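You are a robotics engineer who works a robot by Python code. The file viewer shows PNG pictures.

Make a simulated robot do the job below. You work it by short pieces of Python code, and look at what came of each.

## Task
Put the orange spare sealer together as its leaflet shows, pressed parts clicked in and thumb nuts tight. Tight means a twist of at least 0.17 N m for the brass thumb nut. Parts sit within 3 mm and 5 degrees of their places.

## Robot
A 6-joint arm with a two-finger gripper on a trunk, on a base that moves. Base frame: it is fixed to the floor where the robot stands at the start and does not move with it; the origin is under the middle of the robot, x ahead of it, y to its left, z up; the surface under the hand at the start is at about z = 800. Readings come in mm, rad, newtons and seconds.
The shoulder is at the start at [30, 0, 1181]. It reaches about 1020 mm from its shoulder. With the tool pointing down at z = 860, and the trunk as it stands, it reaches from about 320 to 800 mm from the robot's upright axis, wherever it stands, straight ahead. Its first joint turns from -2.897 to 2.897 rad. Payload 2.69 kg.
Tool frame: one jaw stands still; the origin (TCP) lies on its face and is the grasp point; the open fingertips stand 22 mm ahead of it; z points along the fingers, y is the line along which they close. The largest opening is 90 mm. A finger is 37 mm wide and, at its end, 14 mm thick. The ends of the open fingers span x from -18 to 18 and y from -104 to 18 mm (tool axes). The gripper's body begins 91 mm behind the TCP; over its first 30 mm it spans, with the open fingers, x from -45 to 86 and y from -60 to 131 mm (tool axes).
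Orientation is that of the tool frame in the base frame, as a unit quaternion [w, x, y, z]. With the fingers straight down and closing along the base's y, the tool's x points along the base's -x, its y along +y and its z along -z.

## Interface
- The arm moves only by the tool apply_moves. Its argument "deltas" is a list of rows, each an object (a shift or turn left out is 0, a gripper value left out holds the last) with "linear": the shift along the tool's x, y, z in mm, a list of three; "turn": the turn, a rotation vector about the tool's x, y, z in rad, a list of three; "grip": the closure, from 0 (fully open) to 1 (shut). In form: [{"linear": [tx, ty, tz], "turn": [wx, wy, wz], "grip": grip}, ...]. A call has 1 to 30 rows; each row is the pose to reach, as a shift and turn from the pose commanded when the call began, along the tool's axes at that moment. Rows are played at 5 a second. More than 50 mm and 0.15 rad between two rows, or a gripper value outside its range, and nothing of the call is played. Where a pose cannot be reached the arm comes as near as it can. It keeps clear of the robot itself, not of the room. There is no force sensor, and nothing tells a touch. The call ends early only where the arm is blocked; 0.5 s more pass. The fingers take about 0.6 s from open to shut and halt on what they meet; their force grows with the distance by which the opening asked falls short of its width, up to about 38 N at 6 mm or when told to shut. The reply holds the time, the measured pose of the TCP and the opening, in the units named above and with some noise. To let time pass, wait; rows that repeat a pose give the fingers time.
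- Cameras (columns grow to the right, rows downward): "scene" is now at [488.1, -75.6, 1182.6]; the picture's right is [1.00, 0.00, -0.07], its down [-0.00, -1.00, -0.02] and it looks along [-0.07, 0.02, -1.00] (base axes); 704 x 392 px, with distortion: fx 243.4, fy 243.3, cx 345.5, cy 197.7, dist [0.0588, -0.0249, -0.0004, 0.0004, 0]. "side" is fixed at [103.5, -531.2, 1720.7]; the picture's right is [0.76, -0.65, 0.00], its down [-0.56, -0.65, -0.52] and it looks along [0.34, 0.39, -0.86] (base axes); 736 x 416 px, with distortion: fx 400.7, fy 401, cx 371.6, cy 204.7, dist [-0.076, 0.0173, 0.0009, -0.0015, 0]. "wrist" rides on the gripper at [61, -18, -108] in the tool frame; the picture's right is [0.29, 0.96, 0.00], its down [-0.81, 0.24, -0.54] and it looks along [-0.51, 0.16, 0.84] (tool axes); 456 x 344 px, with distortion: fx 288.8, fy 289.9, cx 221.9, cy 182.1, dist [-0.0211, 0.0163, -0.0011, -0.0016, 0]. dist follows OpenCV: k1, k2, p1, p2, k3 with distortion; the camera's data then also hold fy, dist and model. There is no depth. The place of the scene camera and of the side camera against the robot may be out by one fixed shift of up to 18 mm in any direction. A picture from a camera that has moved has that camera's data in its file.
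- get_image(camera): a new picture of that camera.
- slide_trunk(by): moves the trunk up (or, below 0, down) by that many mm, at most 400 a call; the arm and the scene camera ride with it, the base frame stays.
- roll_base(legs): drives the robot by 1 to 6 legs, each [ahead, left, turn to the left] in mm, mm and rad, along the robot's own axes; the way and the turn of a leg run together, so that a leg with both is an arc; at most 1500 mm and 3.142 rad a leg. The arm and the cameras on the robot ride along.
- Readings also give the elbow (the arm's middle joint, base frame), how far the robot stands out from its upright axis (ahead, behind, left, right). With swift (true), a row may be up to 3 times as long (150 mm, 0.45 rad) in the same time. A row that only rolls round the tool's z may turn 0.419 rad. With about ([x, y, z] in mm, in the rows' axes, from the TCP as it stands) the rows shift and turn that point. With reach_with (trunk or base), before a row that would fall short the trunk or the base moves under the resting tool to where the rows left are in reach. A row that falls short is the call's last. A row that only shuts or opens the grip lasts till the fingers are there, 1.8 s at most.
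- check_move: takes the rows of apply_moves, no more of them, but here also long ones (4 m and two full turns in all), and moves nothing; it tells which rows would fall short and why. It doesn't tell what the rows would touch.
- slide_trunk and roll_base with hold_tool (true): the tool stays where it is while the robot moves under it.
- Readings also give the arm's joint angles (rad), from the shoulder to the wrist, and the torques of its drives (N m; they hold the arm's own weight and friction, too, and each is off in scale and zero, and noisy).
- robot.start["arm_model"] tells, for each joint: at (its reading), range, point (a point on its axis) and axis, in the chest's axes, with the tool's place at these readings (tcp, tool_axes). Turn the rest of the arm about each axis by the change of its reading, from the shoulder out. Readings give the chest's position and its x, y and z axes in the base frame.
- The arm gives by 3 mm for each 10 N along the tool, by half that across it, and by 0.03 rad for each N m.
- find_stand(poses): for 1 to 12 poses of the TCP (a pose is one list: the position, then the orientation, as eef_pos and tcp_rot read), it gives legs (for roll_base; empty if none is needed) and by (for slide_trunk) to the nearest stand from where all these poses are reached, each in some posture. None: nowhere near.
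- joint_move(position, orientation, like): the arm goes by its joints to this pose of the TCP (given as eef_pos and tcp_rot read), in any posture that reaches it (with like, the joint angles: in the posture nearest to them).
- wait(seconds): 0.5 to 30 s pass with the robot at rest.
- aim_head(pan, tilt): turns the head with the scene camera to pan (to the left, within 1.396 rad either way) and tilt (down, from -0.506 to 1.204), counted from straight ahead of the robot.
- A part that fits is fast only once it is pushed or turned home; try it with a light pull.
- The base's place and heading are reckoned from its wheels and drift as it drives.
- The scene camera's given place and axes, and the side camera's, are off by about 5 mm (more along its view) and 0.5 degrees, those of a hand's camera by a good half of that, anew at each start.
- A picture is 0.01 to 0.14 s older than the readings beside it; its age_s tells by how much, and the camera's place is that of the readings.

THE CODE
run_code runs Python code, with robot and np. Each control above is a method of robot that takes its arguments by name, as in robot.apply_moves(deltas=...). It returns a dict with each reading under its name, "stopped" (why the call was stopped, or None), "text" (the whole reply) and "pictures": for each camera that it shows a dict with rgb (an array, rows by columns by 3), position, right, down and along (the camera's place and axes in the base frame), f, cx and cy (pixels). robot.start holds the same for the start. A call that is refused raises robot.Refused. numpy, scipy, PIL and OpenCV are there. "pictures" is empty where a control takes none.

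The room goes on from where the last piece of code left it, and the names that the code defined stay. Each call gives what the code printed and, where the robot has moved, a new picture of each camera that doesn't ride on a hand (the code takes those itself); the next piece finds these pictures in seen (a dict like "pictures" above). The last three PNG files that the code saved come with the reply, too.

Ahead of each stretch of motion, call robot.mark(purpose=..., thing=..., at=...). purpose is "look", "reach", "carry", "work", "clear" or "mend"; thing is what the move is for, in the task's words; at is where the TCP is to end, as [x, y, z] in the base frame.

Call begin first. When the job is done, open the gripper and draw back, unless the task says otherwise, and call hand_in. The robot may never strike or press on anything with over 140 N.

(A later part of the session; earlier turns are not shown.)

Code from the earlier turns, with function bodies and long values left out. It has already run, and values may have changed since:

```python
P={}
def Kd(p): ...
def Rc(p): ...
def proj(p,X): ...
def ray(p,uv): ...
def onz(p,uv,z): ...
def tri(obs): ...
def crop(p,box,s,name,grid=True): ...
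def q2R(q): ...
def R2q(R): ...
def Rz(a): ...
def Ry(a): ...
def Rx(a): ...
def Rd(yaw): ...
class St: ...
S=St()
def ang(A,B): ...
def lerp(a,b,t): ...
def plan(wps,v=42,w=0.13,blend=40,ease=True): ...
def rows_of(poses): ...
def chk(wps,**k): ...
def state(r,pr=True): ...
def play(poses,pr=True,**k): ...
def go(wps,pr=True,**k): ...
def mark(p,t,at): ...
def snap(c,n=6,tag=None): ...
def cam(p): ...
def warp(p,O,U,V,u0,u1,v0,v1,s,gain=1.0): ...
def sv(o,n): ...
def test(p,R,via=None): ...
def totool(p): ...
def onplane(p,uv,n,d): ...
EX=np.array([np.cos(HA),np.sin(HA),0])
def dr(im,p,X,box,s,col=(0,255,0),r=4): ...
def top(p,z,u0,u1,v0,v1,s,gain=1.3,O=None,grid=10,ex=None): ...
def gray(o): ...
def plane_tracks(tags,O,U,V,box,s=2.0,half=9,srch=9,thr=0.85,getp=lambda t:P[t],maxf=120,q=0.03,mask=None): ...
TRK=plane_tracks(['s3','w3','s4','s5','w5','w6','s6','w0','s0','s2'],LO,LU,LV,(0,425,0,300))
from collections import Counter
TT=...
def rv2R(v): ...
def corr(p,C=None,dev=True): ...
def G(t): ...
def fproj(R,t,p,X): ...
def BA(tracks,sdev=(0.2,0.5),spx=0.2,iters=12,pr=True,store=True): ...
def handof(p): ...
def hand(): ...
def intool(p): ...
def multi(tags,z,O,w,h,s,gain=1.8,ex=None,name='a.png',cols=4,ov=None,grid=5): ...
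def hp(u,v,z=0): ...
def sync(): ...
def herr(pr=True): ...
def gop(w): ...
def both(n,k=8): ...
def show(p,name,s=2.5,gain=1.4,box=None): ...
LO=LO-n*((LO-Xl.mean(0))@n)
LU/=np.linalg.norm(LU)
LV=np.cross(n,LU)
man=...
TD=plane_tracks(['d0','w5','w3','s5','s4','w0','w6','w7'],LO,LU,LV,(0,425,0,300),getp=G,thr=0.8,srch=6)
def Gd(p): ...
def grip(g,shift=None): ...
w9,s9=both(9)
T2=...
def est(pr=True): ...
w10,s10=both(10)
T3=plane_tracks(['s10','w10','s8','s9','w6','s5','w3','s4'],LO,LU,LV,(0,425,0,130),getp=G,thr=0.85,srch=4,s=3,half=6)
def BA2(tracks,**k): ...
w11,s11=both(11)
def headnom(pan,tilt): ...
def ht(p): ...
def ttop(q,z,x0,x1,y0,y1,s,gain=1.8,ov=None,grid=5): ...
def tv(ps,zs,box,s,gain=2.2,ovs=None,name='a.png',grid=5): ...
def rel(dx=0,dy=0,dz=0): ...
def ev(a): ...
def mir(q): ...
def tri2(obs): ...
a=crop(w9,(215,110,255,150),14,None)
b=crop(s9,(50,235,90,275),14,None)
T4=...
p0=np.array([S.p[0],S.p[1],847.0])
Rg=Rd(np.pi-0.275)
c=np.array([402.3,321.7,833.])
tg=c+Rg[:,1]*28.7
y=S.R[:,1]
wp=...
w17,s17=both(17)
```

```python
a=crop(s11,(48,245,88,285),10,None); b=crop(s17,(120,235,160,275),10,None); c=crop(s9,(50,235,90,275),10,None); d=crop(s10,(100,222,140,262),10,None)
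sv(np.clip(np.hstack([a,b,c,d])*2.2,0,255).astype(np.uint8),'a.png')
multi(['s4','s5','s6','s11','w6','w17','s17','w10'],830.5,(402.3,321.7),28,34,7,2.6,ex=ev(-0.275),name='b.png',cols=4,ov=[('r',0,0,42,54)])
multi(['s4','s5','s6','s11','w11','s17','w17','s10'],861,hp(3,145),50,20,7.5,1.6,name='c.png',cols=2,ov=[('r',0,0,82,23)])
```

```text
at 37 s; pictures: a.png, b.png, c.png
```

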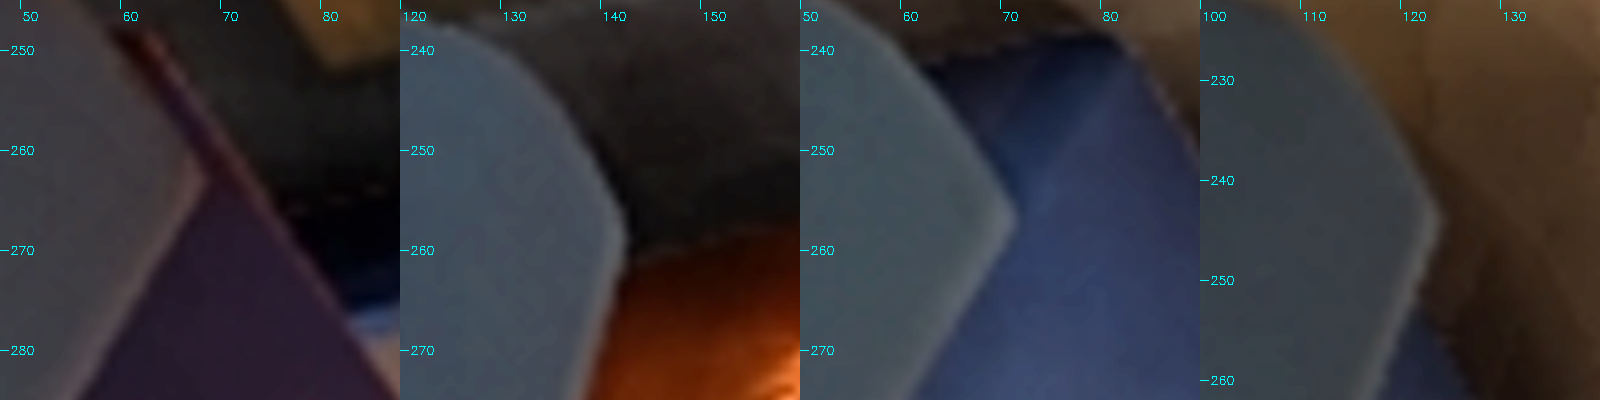

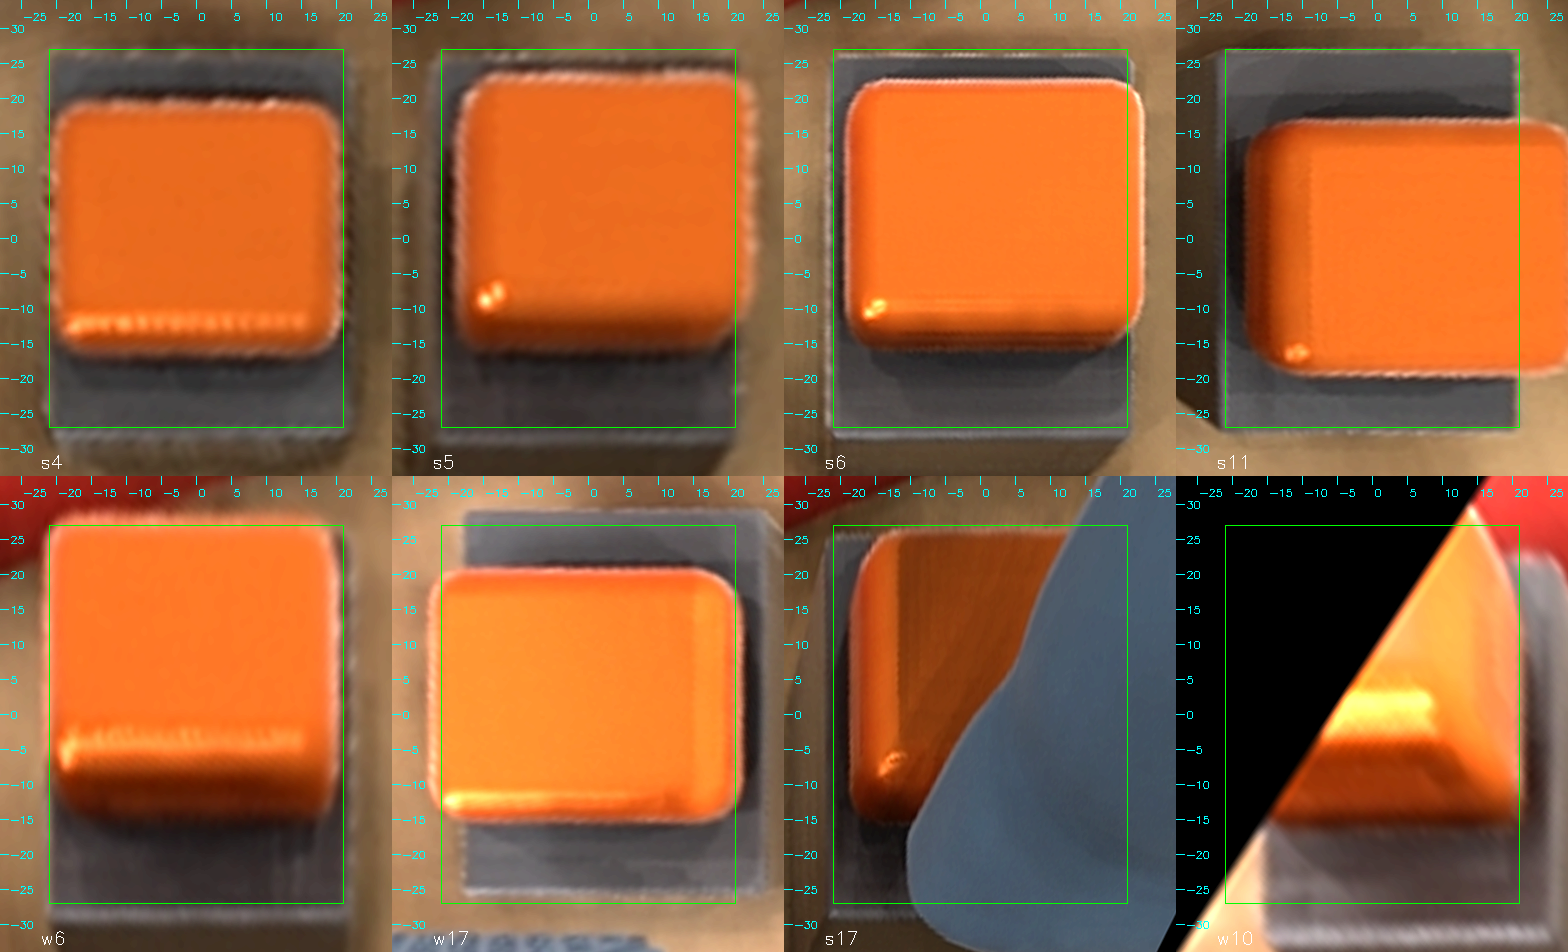

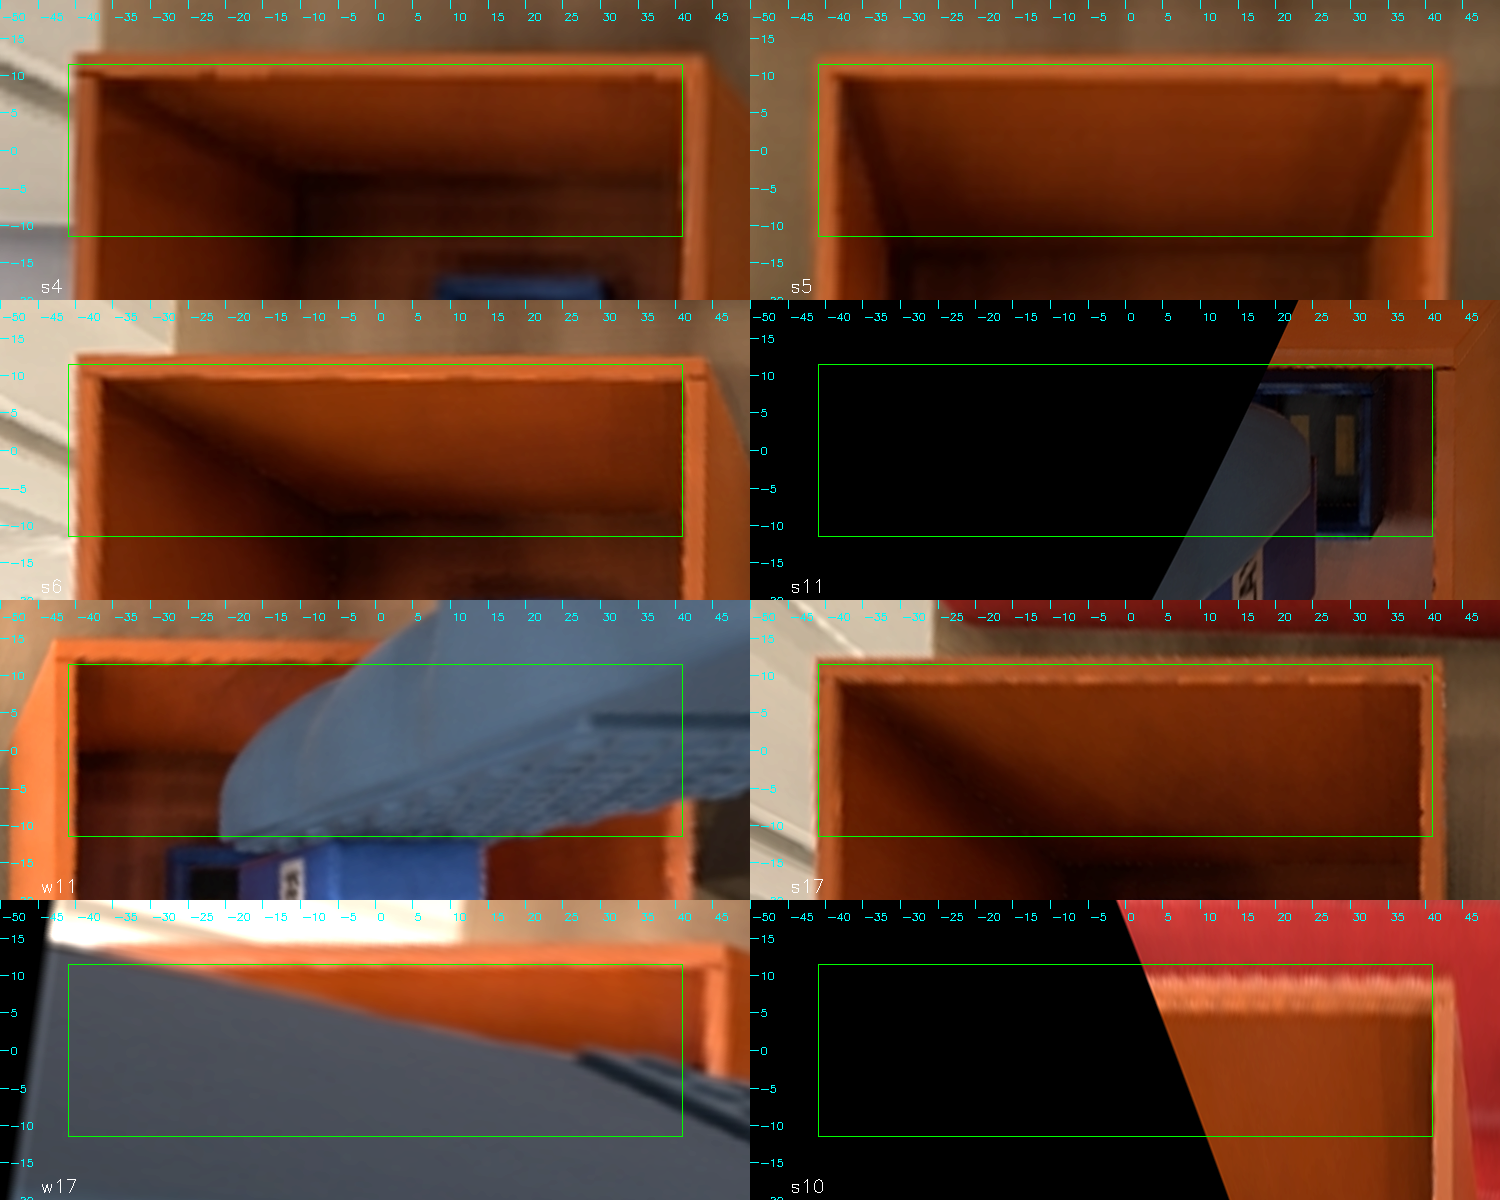

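```python
def rtrack(O,ex,z,obs,s=0.5):
    ey=np.array([-ex[1],ex[0],0]); O=np.array([O[0],O[1],z])
    X=lambda a:O+ex*a[0]+ey*a[1]
    return {'X':X(list(obs.values())[0]),'ob':{t:proj(G(t),X(a))[0] for t,a in obs.items()},'s':s}
E={'s4':(-21.2,21.7,26.4,-28.2),'s5':(-22,20.9,26,-28.3),'s6':(-21.7,21.2,26.4,-28.2),'s11':(-22,20.7,26.7,-27.7),'w6':(-21.3,21.6,None,-28.8),'w17':(-17.9,25,29.2,-25.6),'s17':(-21.7,None,25.8,-28.6)}
M2=[]
for i in(0,1):
    for j in(2,3):
        M2.append(rtrack((402.3,321.7),ev(-0.275),830.5,{t:(e[i],e[j]) for t,e in E.items() if e[i] and e[j]},0.4))
M2.append(rtrack(hp(3,145),EX,861,{'s4':(-40,13),'s5':(-41.6,12.6),'s6':(-39.7,12.8),'w11':(-42.8,14.7),'s17':(-41.3,12.2)},0.4))
M2.append(rtrack(hp(3,145),EX,861,{'s4':(44.2,12.6),'s5':(43,12.4),'s6':(44.3,12.3),'s11':(44,13.8),'w17':(46.8,14.2),'s17':(42.5,12.3),'s10':(43.7,9.6)},0.4))
TRACKS=TRK+TT+man+TD+T2+T3+T4+M2
C=BA2(TRACKS)
print([k['Xe'] for k in M2])
FC={'s9':(71.5,257.0),'s10':(123.6,243.7),'s11':(68.8,262.6),'s17':(142.5,258.3)}
print(intool(w9)['position'],onplane(intool(w9),(231.8,121.3),(0,0,1),22))
for t,uv in FC.items(): print(t,ht(P[t])['position'],onplane(ht(P[t]),uv,(0,0,1),22))
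```

```text
{'d0': (110, 0.08), 's0': (97, 0.07), 's1': (65, 0.07), 's10': (12, 0.06), 's11': (52, 0.06), 's13': (39, 0.05), 's17': (4, 0.42), 's2': (56, 0.08), 's3': (53, 0.03), 's4': (271, 0.05), 's5': (286, 0.06), 's6': (14, 0.07), 's8': (40, 0.05), 's9': (27, 0.05), 'w0': (105, 0.06), 'w11': (6, 0.15), 'w13': (1, 0.06), 'w17': (5, 0.06), 'w3': (368, 0.05), 'w5': (172, 0.06), 'w6': (104, 0.07), 'w7': (12, 0.08), 'w8': (8, 0.09), 'w9': (5, 0.13)}
wrist [ 3.12 -0.12  1.11 -0.07 -4.32  0.48] +- [0.37 0.6  0.75 1.   0.78 0.74]
scene [ 3.38 -0.22  1.38  3.38 -8.67 12.26] +- [0.31 0.34 0.42 0.6  0.78 0.69]
side [10.56 -3.02  4.77 -1.64 -3.39 -1.8 ] +- [1.73 1.74 1.81 1.65 1.61 1.29]
shift [ 8.8  -3.64  2.94] +- [0.42 0.43 1.01]
odo [-0.32 -0.42  1.01] +- [0.38 0.46 0.56]
{'d0': [0.0, -0.0, -0.0, 0.0, 0.0, 0.0], 's0': [-0.1, -0.2, -0.1, -0.5, -0.2, -0.3], 's1': [0.0, -0.3, 0.2, -0.1, 0.1, -0.2], 's10': [-0.2, -0.3, 0.1, -0.2, -0.3, 0.4], 's11': [0.1, -0.0, 0.1, 0.4, 0.2, -0.1], 's13': [0.1, 0.1, 0.0, 0.4, 0.1, -0.1], 's17': [0.2, 0.4, -1.0, -0.0, 0.1, -0.1], 's2': [-0.1, -0.2, 0.3, -0.1, -0.1, 0.6], 's3': [-0.1, 0.1, 0.5, 0.6, 0.5, -0.2], 's4': [0.1, 0.1, 0.1, -0.0, 0.3, 0.2], 's5': [0.1, -0.1, -0.1, 0.2, 0.0, -0.6], 's6': [-0.0, -0.1, 0.2, -0.1, -0.1, -0.1], 's8': [-0.0, 0.3, -0.1, -0.6, -0.3, 0.3], 's9': [-0.0, 0.2, -0.1, -0.3, -0.3, 0.5], 'w0': [0.2, 0.5, -1.0, -0.4, -0.4, 0.4], 'w11': [0.1, -0.1, -0.4, -0.0, -0.1, 0.7], 'w13': [-0.2, 0.5, -0.5, 0.2, 0.3, 0.2], 'w17': [-0.5, -0.1, -0.4, -0.1, 0.0, 0.0], 'w3': [-0.2, -0.0, 0.0, -0.4, 0.3, -0.4], 'w5': [-0.3, 0.5, -0.3, -0.4, 1.3, -0.3], 'w6': [0.7, -0.3, 0.9, 1.1, -0.8, -0.3], 'w7': [-0.1, -1.0, 0.8, 0.3, -0.1, -0.3], 'w8': [-0.1, -0.9, 0.9, 0.2, -0.1, -0.5], 'w9': [-0.2, 0.8, -0.3, -0.2, 0.0, 0.1]}
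[array([390.34, 354.6 , 829.76]), array([375.4 , 301.78, 830.  ]), array([431.78, 342.9 , 829.86]), array([416.85, 290.05, 829.87]), array([236.9 , 307.65, 858.88]), array([321.58, 319.6 , 860.05])]
[  61.32  -15.17 -107.  ] [[16.08  2.71 22.  ]]
s9 [-62.53  51.59 -69.27] [[-16.95   0.82  22.  ]]
s10 [-49.08  51.78 -69.23] [[-16.33   1.37  22.  ]]
s11 [-64.06  53.51 -69.28] [[-17.42   1.27  22.  ]]
s17 [-46.45  59.48 -69.25] [[-15.95   1.43  22.  ]]
at 37 s; pictures: none, as the robot has not moved
```

```python
wt=intool(w17); cs=np.array([onplane(wt,k['ob']['w17'],(0,0,1),45.0)[0] for k in M2[:4]]); print(cs, cs.mean(0))
d=cs.mean(0)[:2]-[0,-28.6]
tg=rel(d[0],d[1],42.3)
mark('reach','transformer',tg)
go([(rel(d[0],d[1],10),None,gop(59),15),(tg,None,gop(59),16)],blend=4)
est()
w18,s18=both(18); show(w18,'a.png',2.5,1.6)
tv([w18,s18],[3,30],(-30,32,-64,10),8,2.4,ovs=[[('r',0,-28.6,42.6,54.4)]]*2,name='c.png')
```

```text
[[-20.74 -56.98  45.  ]
 [-20.3   -2.18  45.  ]
 [ 22.16 -57.29  45.  ]
 [ 22.57  -2.47  45.  ]] [  0.92 -29.73  45.  ]
t 38.1 pos [396.3 295.3 832.5] err [ 0.6   0.38 -0.2 ] rerr [0.002, -0.0, -0.002] open 59.8 stop None 
  q [-0.663, 0.983, 0.0, 1.614, 0.002, 0.539, -2.204] tq [-0.16, -29.27, -0.2, -5.98, 0.04, 0.0, -0.02]
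hand [396.57 295.22 832.63] - cmd [ 0.86  0.3  -0.07] cam-eef [ 0.76 -0.23  0.37] rot mrad [ 2.01 -0.38 -2.02]
at 38 s; pictures: scene, side, a.png, c.png
```

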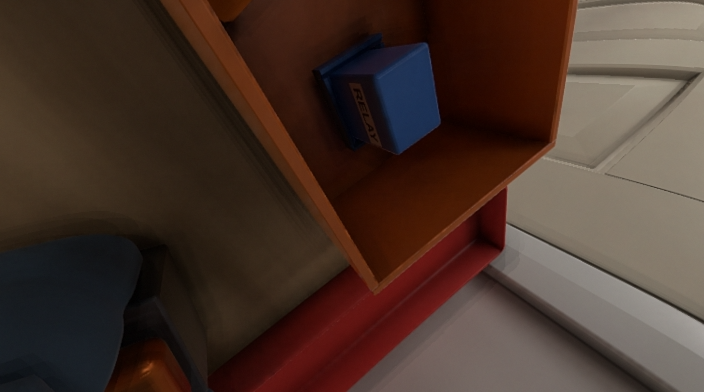

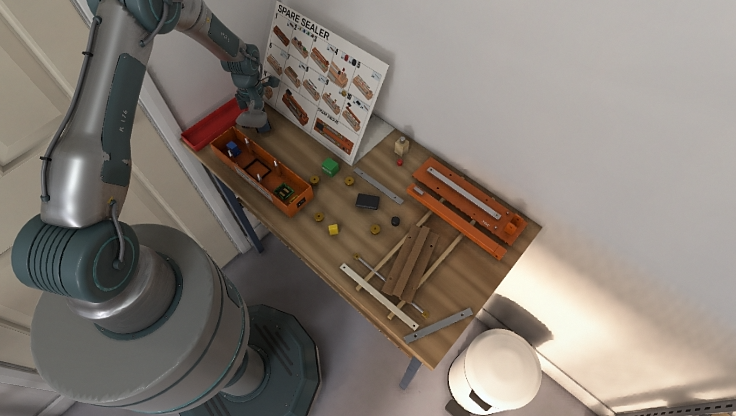

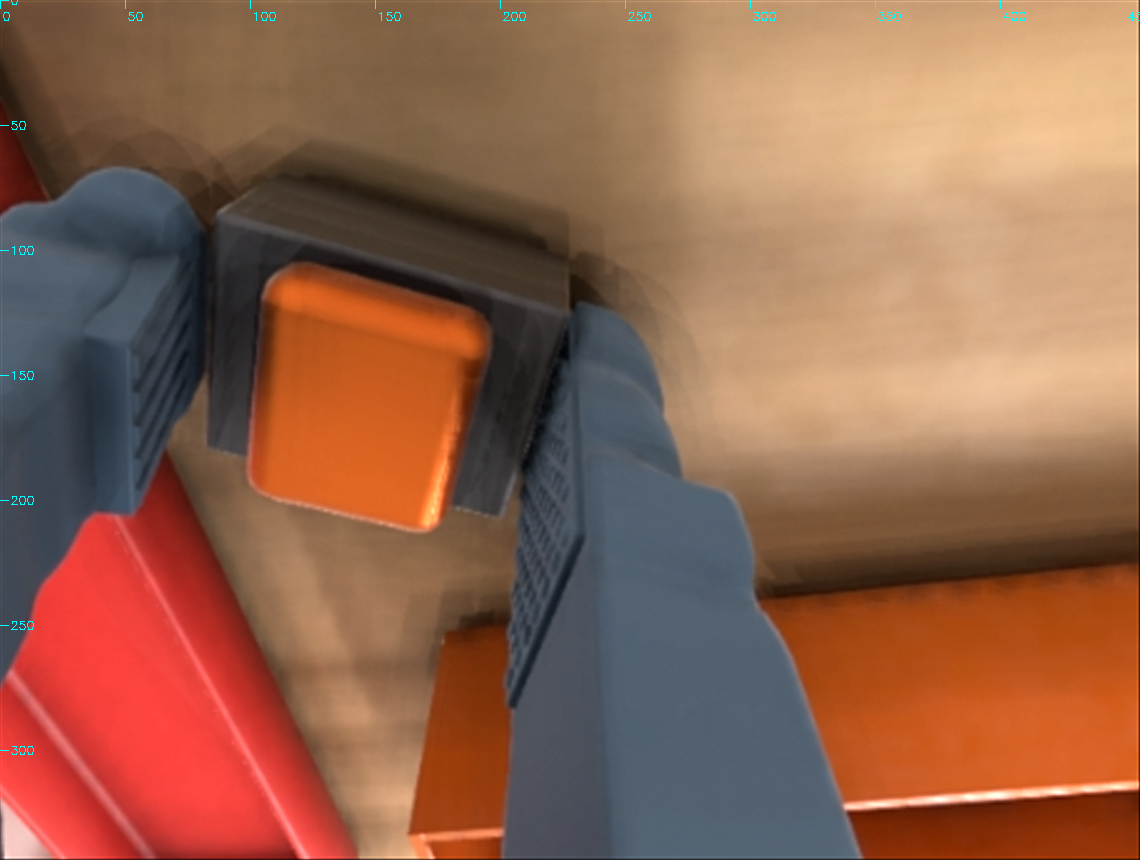

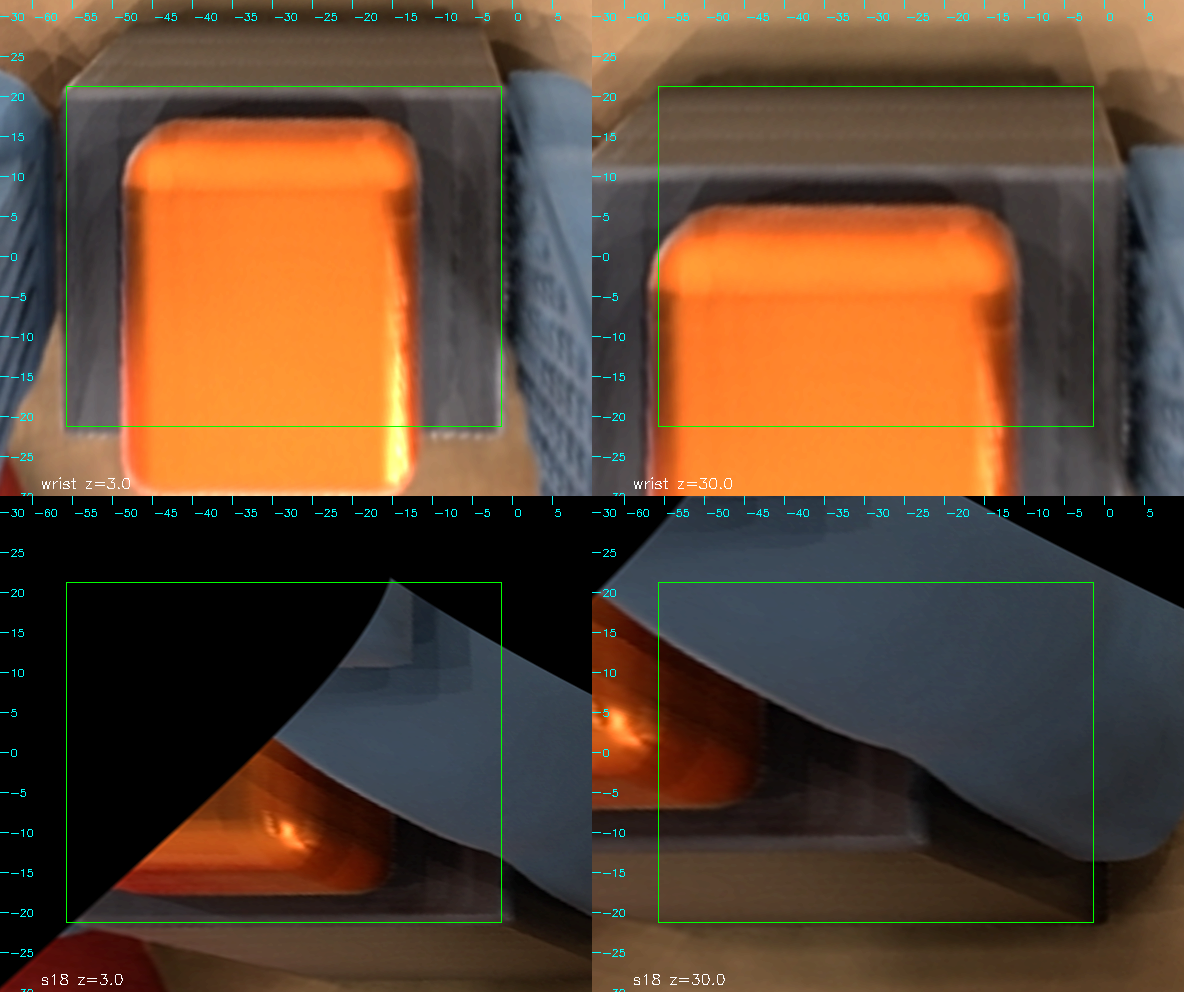

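```python
mark('reach','transformer',S.p)
grip(1.0)
w19,s19=both(19)
tv([w19],[3,30],(-30,32,-64,10),6,2.4,ovs=[[('r',0,-27.3,42.6,54.4)]]*2,name='c.png')
# studs: base collars and tips
st={}
for n,(u,v) in {'NL':(-25,78.5),'FL':(33,78.5),'NR':(-25,-41.5),'FR':(33,-41.5)}.items(): st[n]=hp(u,v)
ims=[multi(['s4','s5','s6','s0','w11','w12','w6','w10'],860,st[n],9,9,10,1.2,name=None,cols=8,ov=[('c',0,0,4.5)]) for n in st]
sv(np.vstack(ims),'a.png')
multi(['s4','s5','s6'],815,hp(4,18),33,38,7,2.4,name='b.png',ov=[('r',0,0,50,62)])
```

```text
t 39.1 pos [396.2 295.7 832.4] err [ 0.5   0.78 -0.3 ] rerr [0.002, -0.0, -0.004] open 55.8 stop None 
  q [-0.663, 0.984, 0.0, 1.613, 0.003, 0.539, -2.203] tq [-1.87, -28.11, -0.68, -5.47, 0.33, 0.01, -0.14]
at 39 s; pictures: scene, side, c.png, a.png, b.png
```

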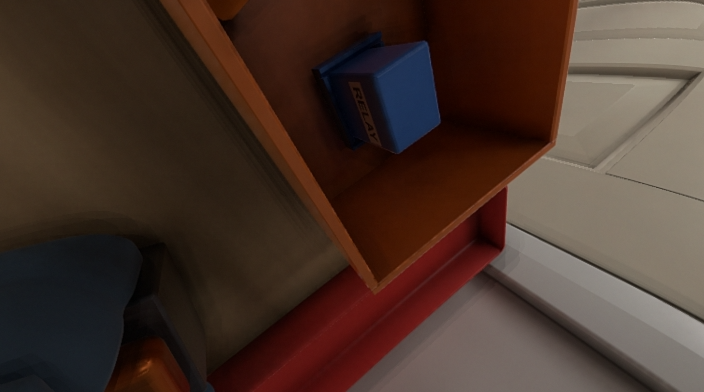

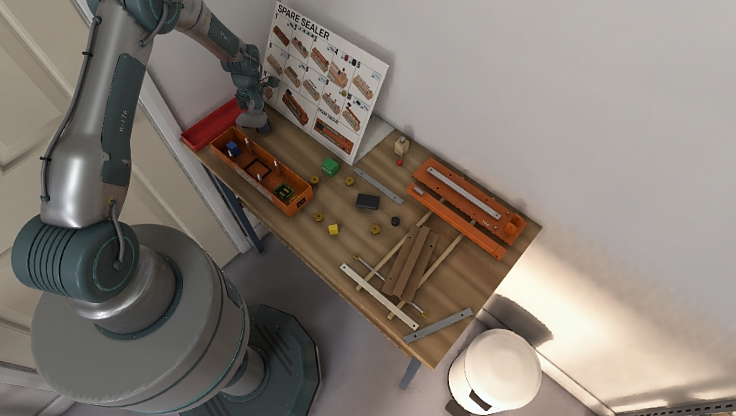

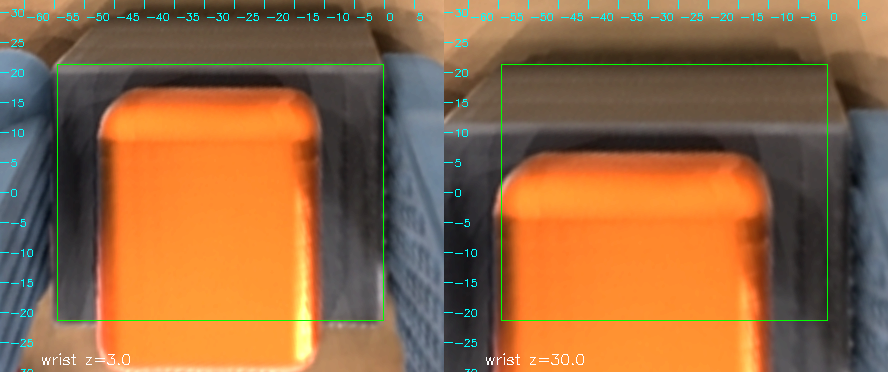

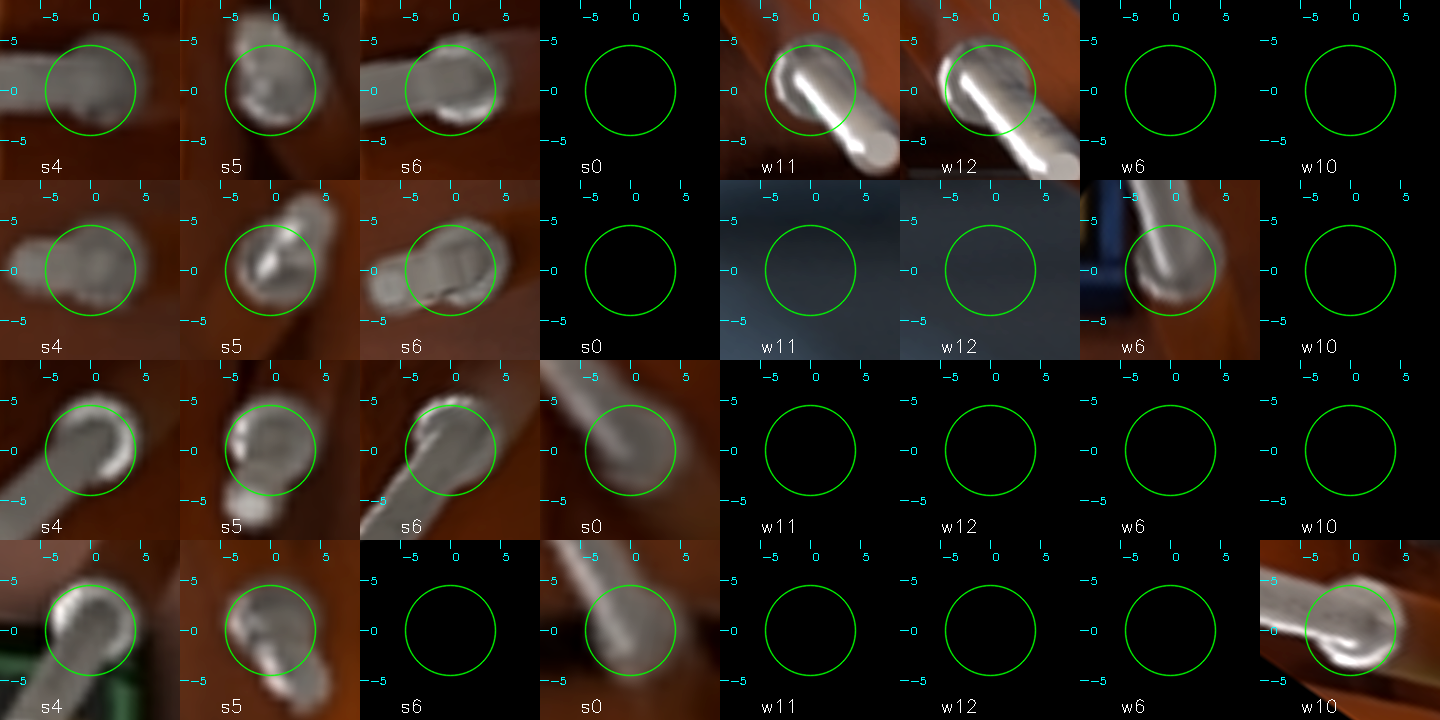

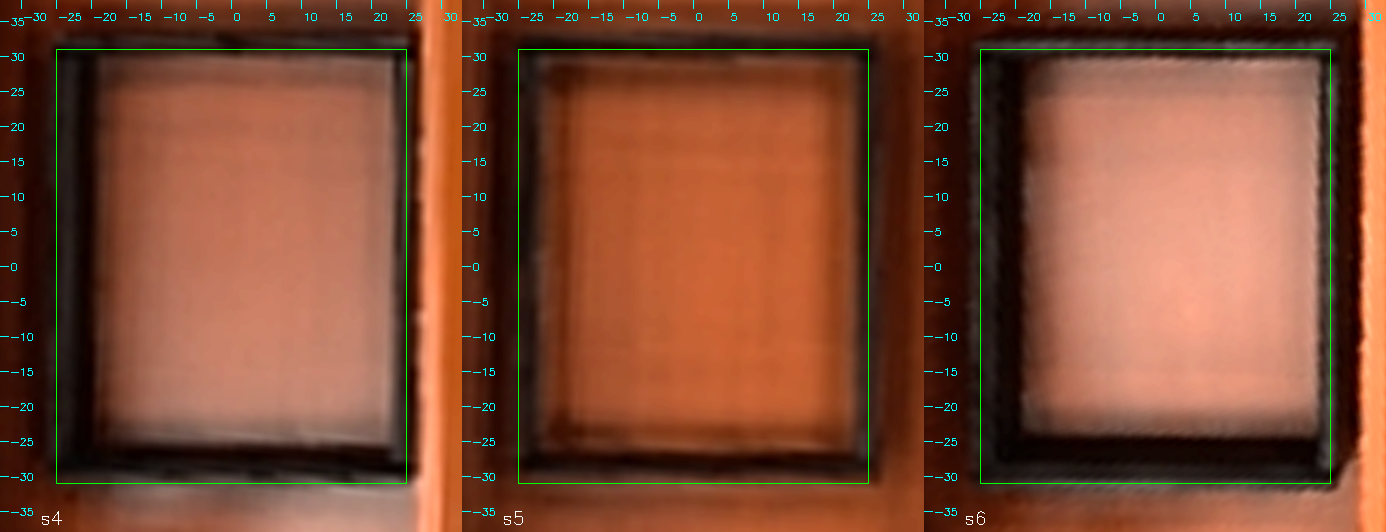

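```python
HO=hp(4.6,19.4); HA=0.148; EX=ev(HA); EY=ev(HA+np.pi/2); print(HO)
Rp=Rd(np.pi+HA); tg=hp(0,0,856)-Rp@np.array([-0.3,-27.5,0])
wp=[(S.p+[0,0,75],None,1,28),(S.p+[-25,-45,98],Rd(np.pi-0.15),1),(tg+[0,0,72],Rp,1),(tg,Rp,1,22)]
chk(wp)
mark('carry','transformer',tg)
go(wp,blend=14)
est()
w20,s20=both(20); show(w20,'a.png',2.5,1.8)
tv([w20,s20],[30.5,41.5,48],(-30,32,-64,10),7,3.0,ovs=[[('r',-0.3,-27.5,42.6,54.4)],[('r',-0.3,-27.5,51,63)],[('r',-0.3,-27.5,51,63)]],name='c.png')
```

```text
[299.63 174.87   0.  ]
every row is in reach
t 41.9 pos [302.4 147.  857. ] err [-1.58 -0.72  1.  ] rerr [-0.002, 0.004, -0.004] open 55.8 stop None 
  q [-0.525, 0.749, 0.0, 2.162, 0.0, 0.23, -2.759] tq [-1.14, -25.28, -0.05, -4.67, -0.07, -0.01, 0.04]
hand [302.89 146.67 856.64] - cmd [-1.1  -1.05  0.64] cam-eef [ 1.39 -0.95 -1.02] rot mrad [-2.98  0.07 -2.59]
at 42 s; pictures: scene, side, a.png, c.png
```

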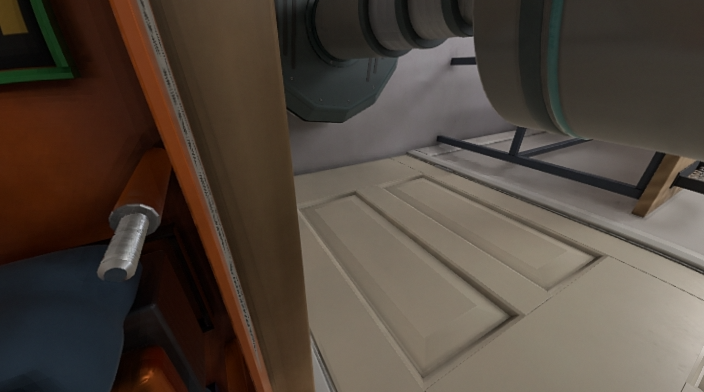

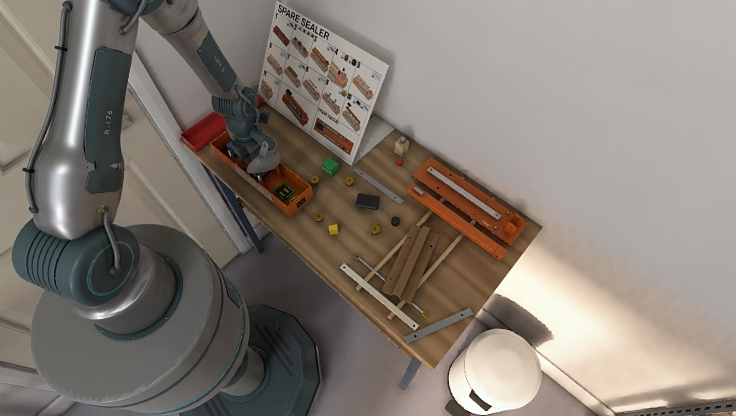

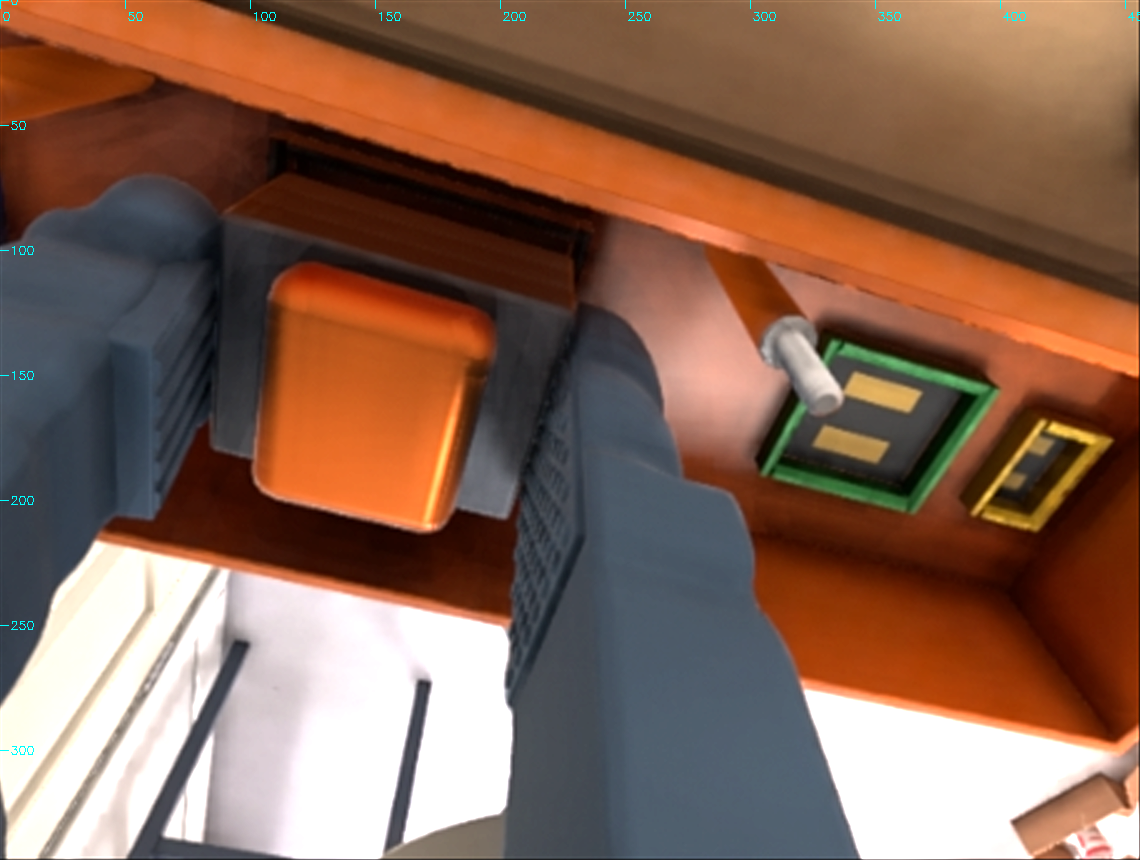

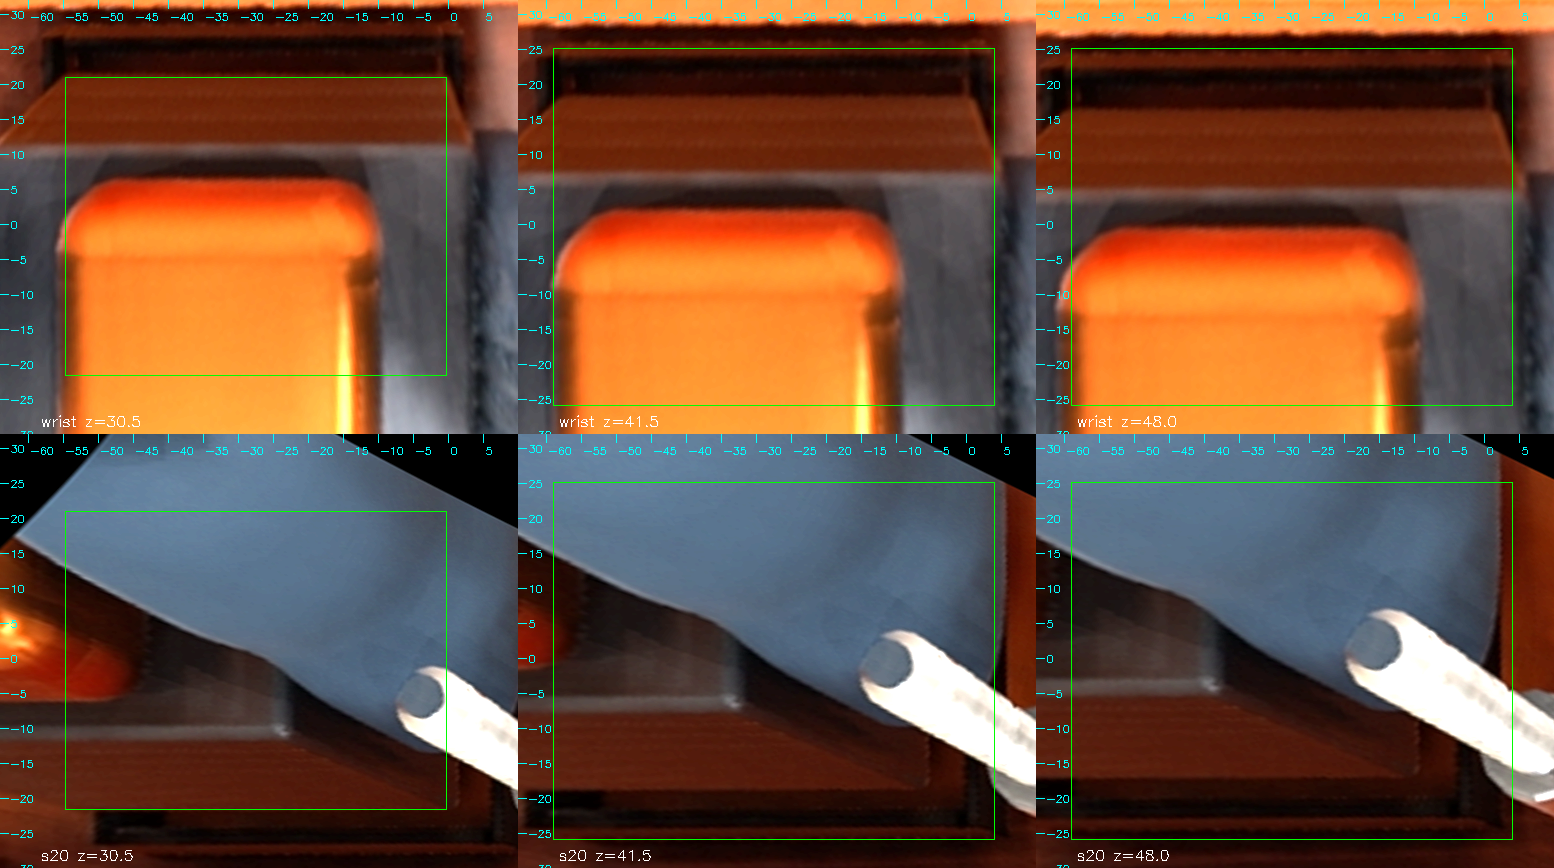

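```python
def gam(p,g=0.5,k=1.0):
    q=dict(p); q['rgb']=np.clip(255*k*(p['rgb']/255.)**g,0,255).astype(np.uint8); return q
a=ttop(ht(gam(w20)),41.5,8,34,-66,12,18,1.8,[('r',-0.3,-27.5,51,63)]); b=ttop(ht(gam(s20)),41.5,-34,-10,-66,12,18,1.8,[('r',-0.3,-27.5,51,63)])
sv(np.vstack([a,b]),'a.png')
wt=intool(w20); st_=ht(s20)
print('stud tip wrist',onplane(wt,(329.5,160.5),(0,0,1),856.7-879),'head',onplane(st_,(115.5,273),(0,0,1),856.7-879))
print('stud collar wrist',onplane(wt,(316,137),(0,0,1),856.7-860),'head',onplane(st_,(135,218),(0,0,1),856.7-860))
```

```text
stud tip wrist [[ 28.06  31.82 -22.3 ]] head [[-27.98  32.03 -22.3 ]]
stud collar wrist [[28.34 32.42 -3.3 ]] head [[-28.1   32.47  -3.3 ]]
at 42 s; pictures: a.png
```

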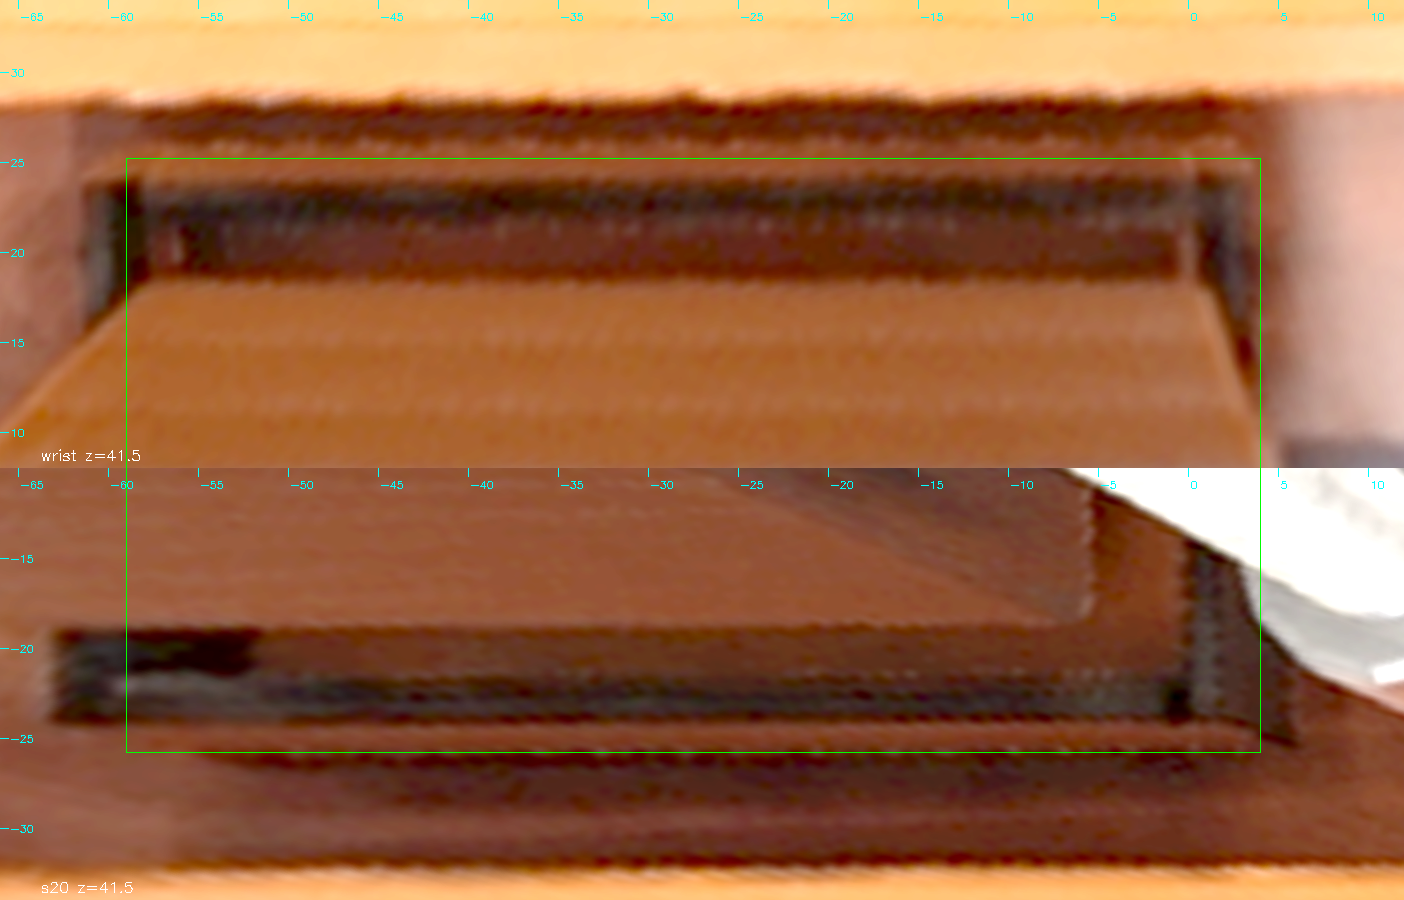

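```python
tg=rel(0,-1.1,22)
mark('work','transformer',tg)
go([(rel(0,-1.1,4),None,1,4),(tg,None,1,4.5)],blend=1)
est()
w21,s21=both(21)
a=ttop(ht(gam(w21)),24.5,8,34,-66,12,18,1.8,[('r',-0.3,-27.5,49,63)]); b=ttop(ht(gam(s21)),24.5,-34,-10,-66,12,18,1.8,[('r',-0.3,-27.5,49,63)])
sv(np.vstack([a,b]),'a.png')
```

```text
t 43.5 pos [303.6 148.6 843.1] err [-0.22 -0.2   9.1 ] rerr [0.004, 0.004, 0.0] open 55.8 stop None 
  q [-0.527, 0.787, 0.0, 2.147, 0.012, 0.206, -2.772] tq [-2.29, -14.69, 0.03, -3.42, 0.01, -0.9, 0.18]
hand [303.82 148.32 843.18] - cmd [ 0.   -0.48  9.18] cam-eef [ 0.63 -0.8   0.22] rot mrad [ 2.38 -0.26 -2.22]
at 44 s; pictures: scene, side, a.png
```

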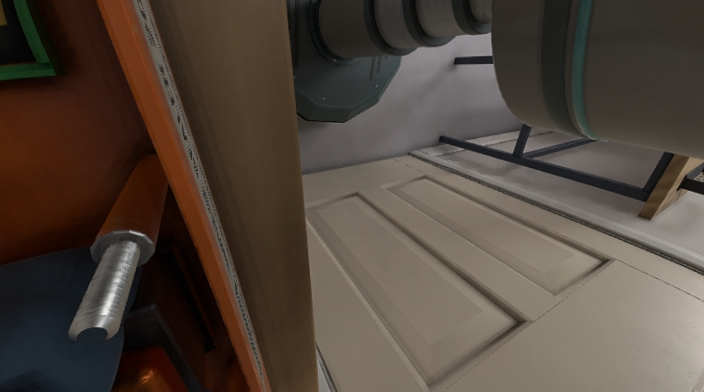

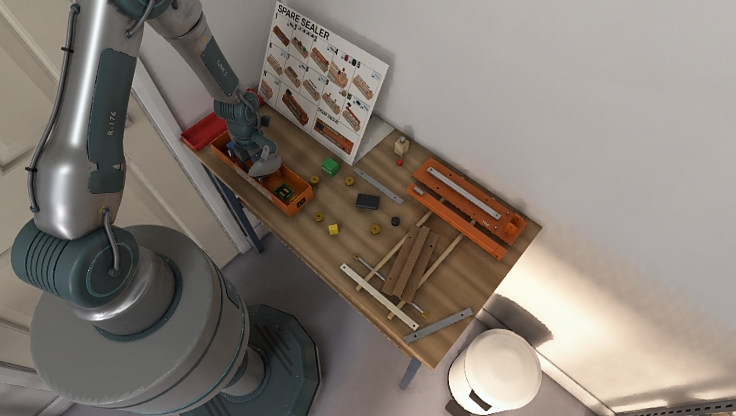

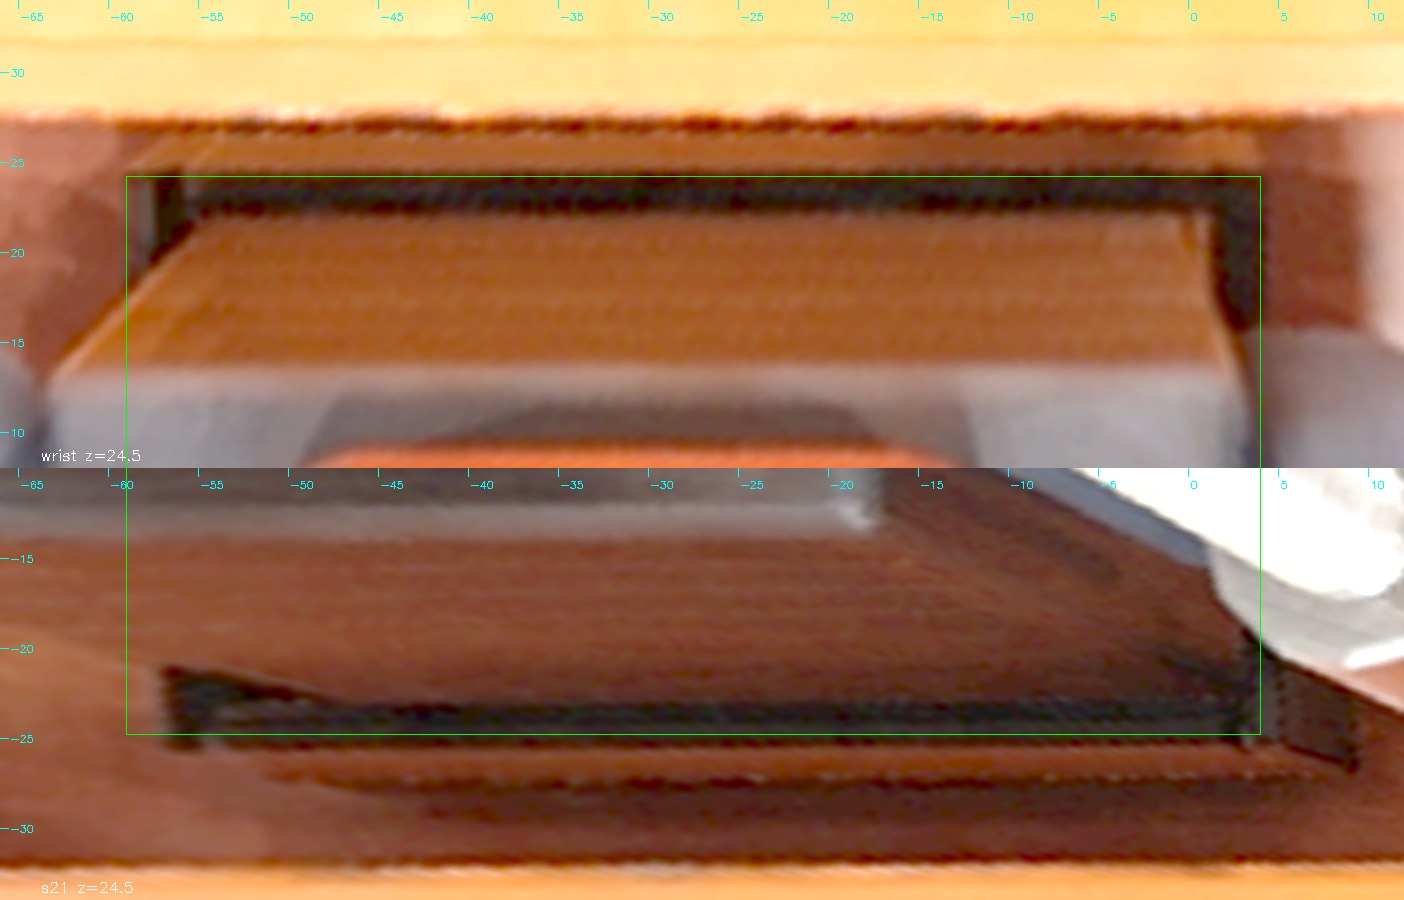

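```python
Xt=np.array([k['Xe'] for k in TT if len({t[1:] for t in k['ob']})>1 and len({t[1] for t in k['ob']}&{'3','4','5','6'})>0]); print(np.sort(Xt[:,2]))
multi(['s4','s5','s0','w20'],809,hp(0,-110.5),22,26,8,2.0,name='a.png',ov=[('r',0,0,36,42),('r',-7.3,0,6,18),('r',7.3,0,6,18)])
multi(['s5','s6','s11','w6','w17','w18','s17','s10'],801,(403.6,322.3),28,34,7,2.6,ex=ev(-0.275),name='b.png',cols=4,ov=[('r',0,0,42.6,54.4)])
```

```text
[802.28 803.43 803.76 803.76 803.77 803.82 804.19 804.26 804.84 811.55
 811.6  816.93 817.09 818.78 819.23 831.21 835.71 840.05 842.39 852.28
 854.44]
at 44 s; pictures: a.png, b.png
```

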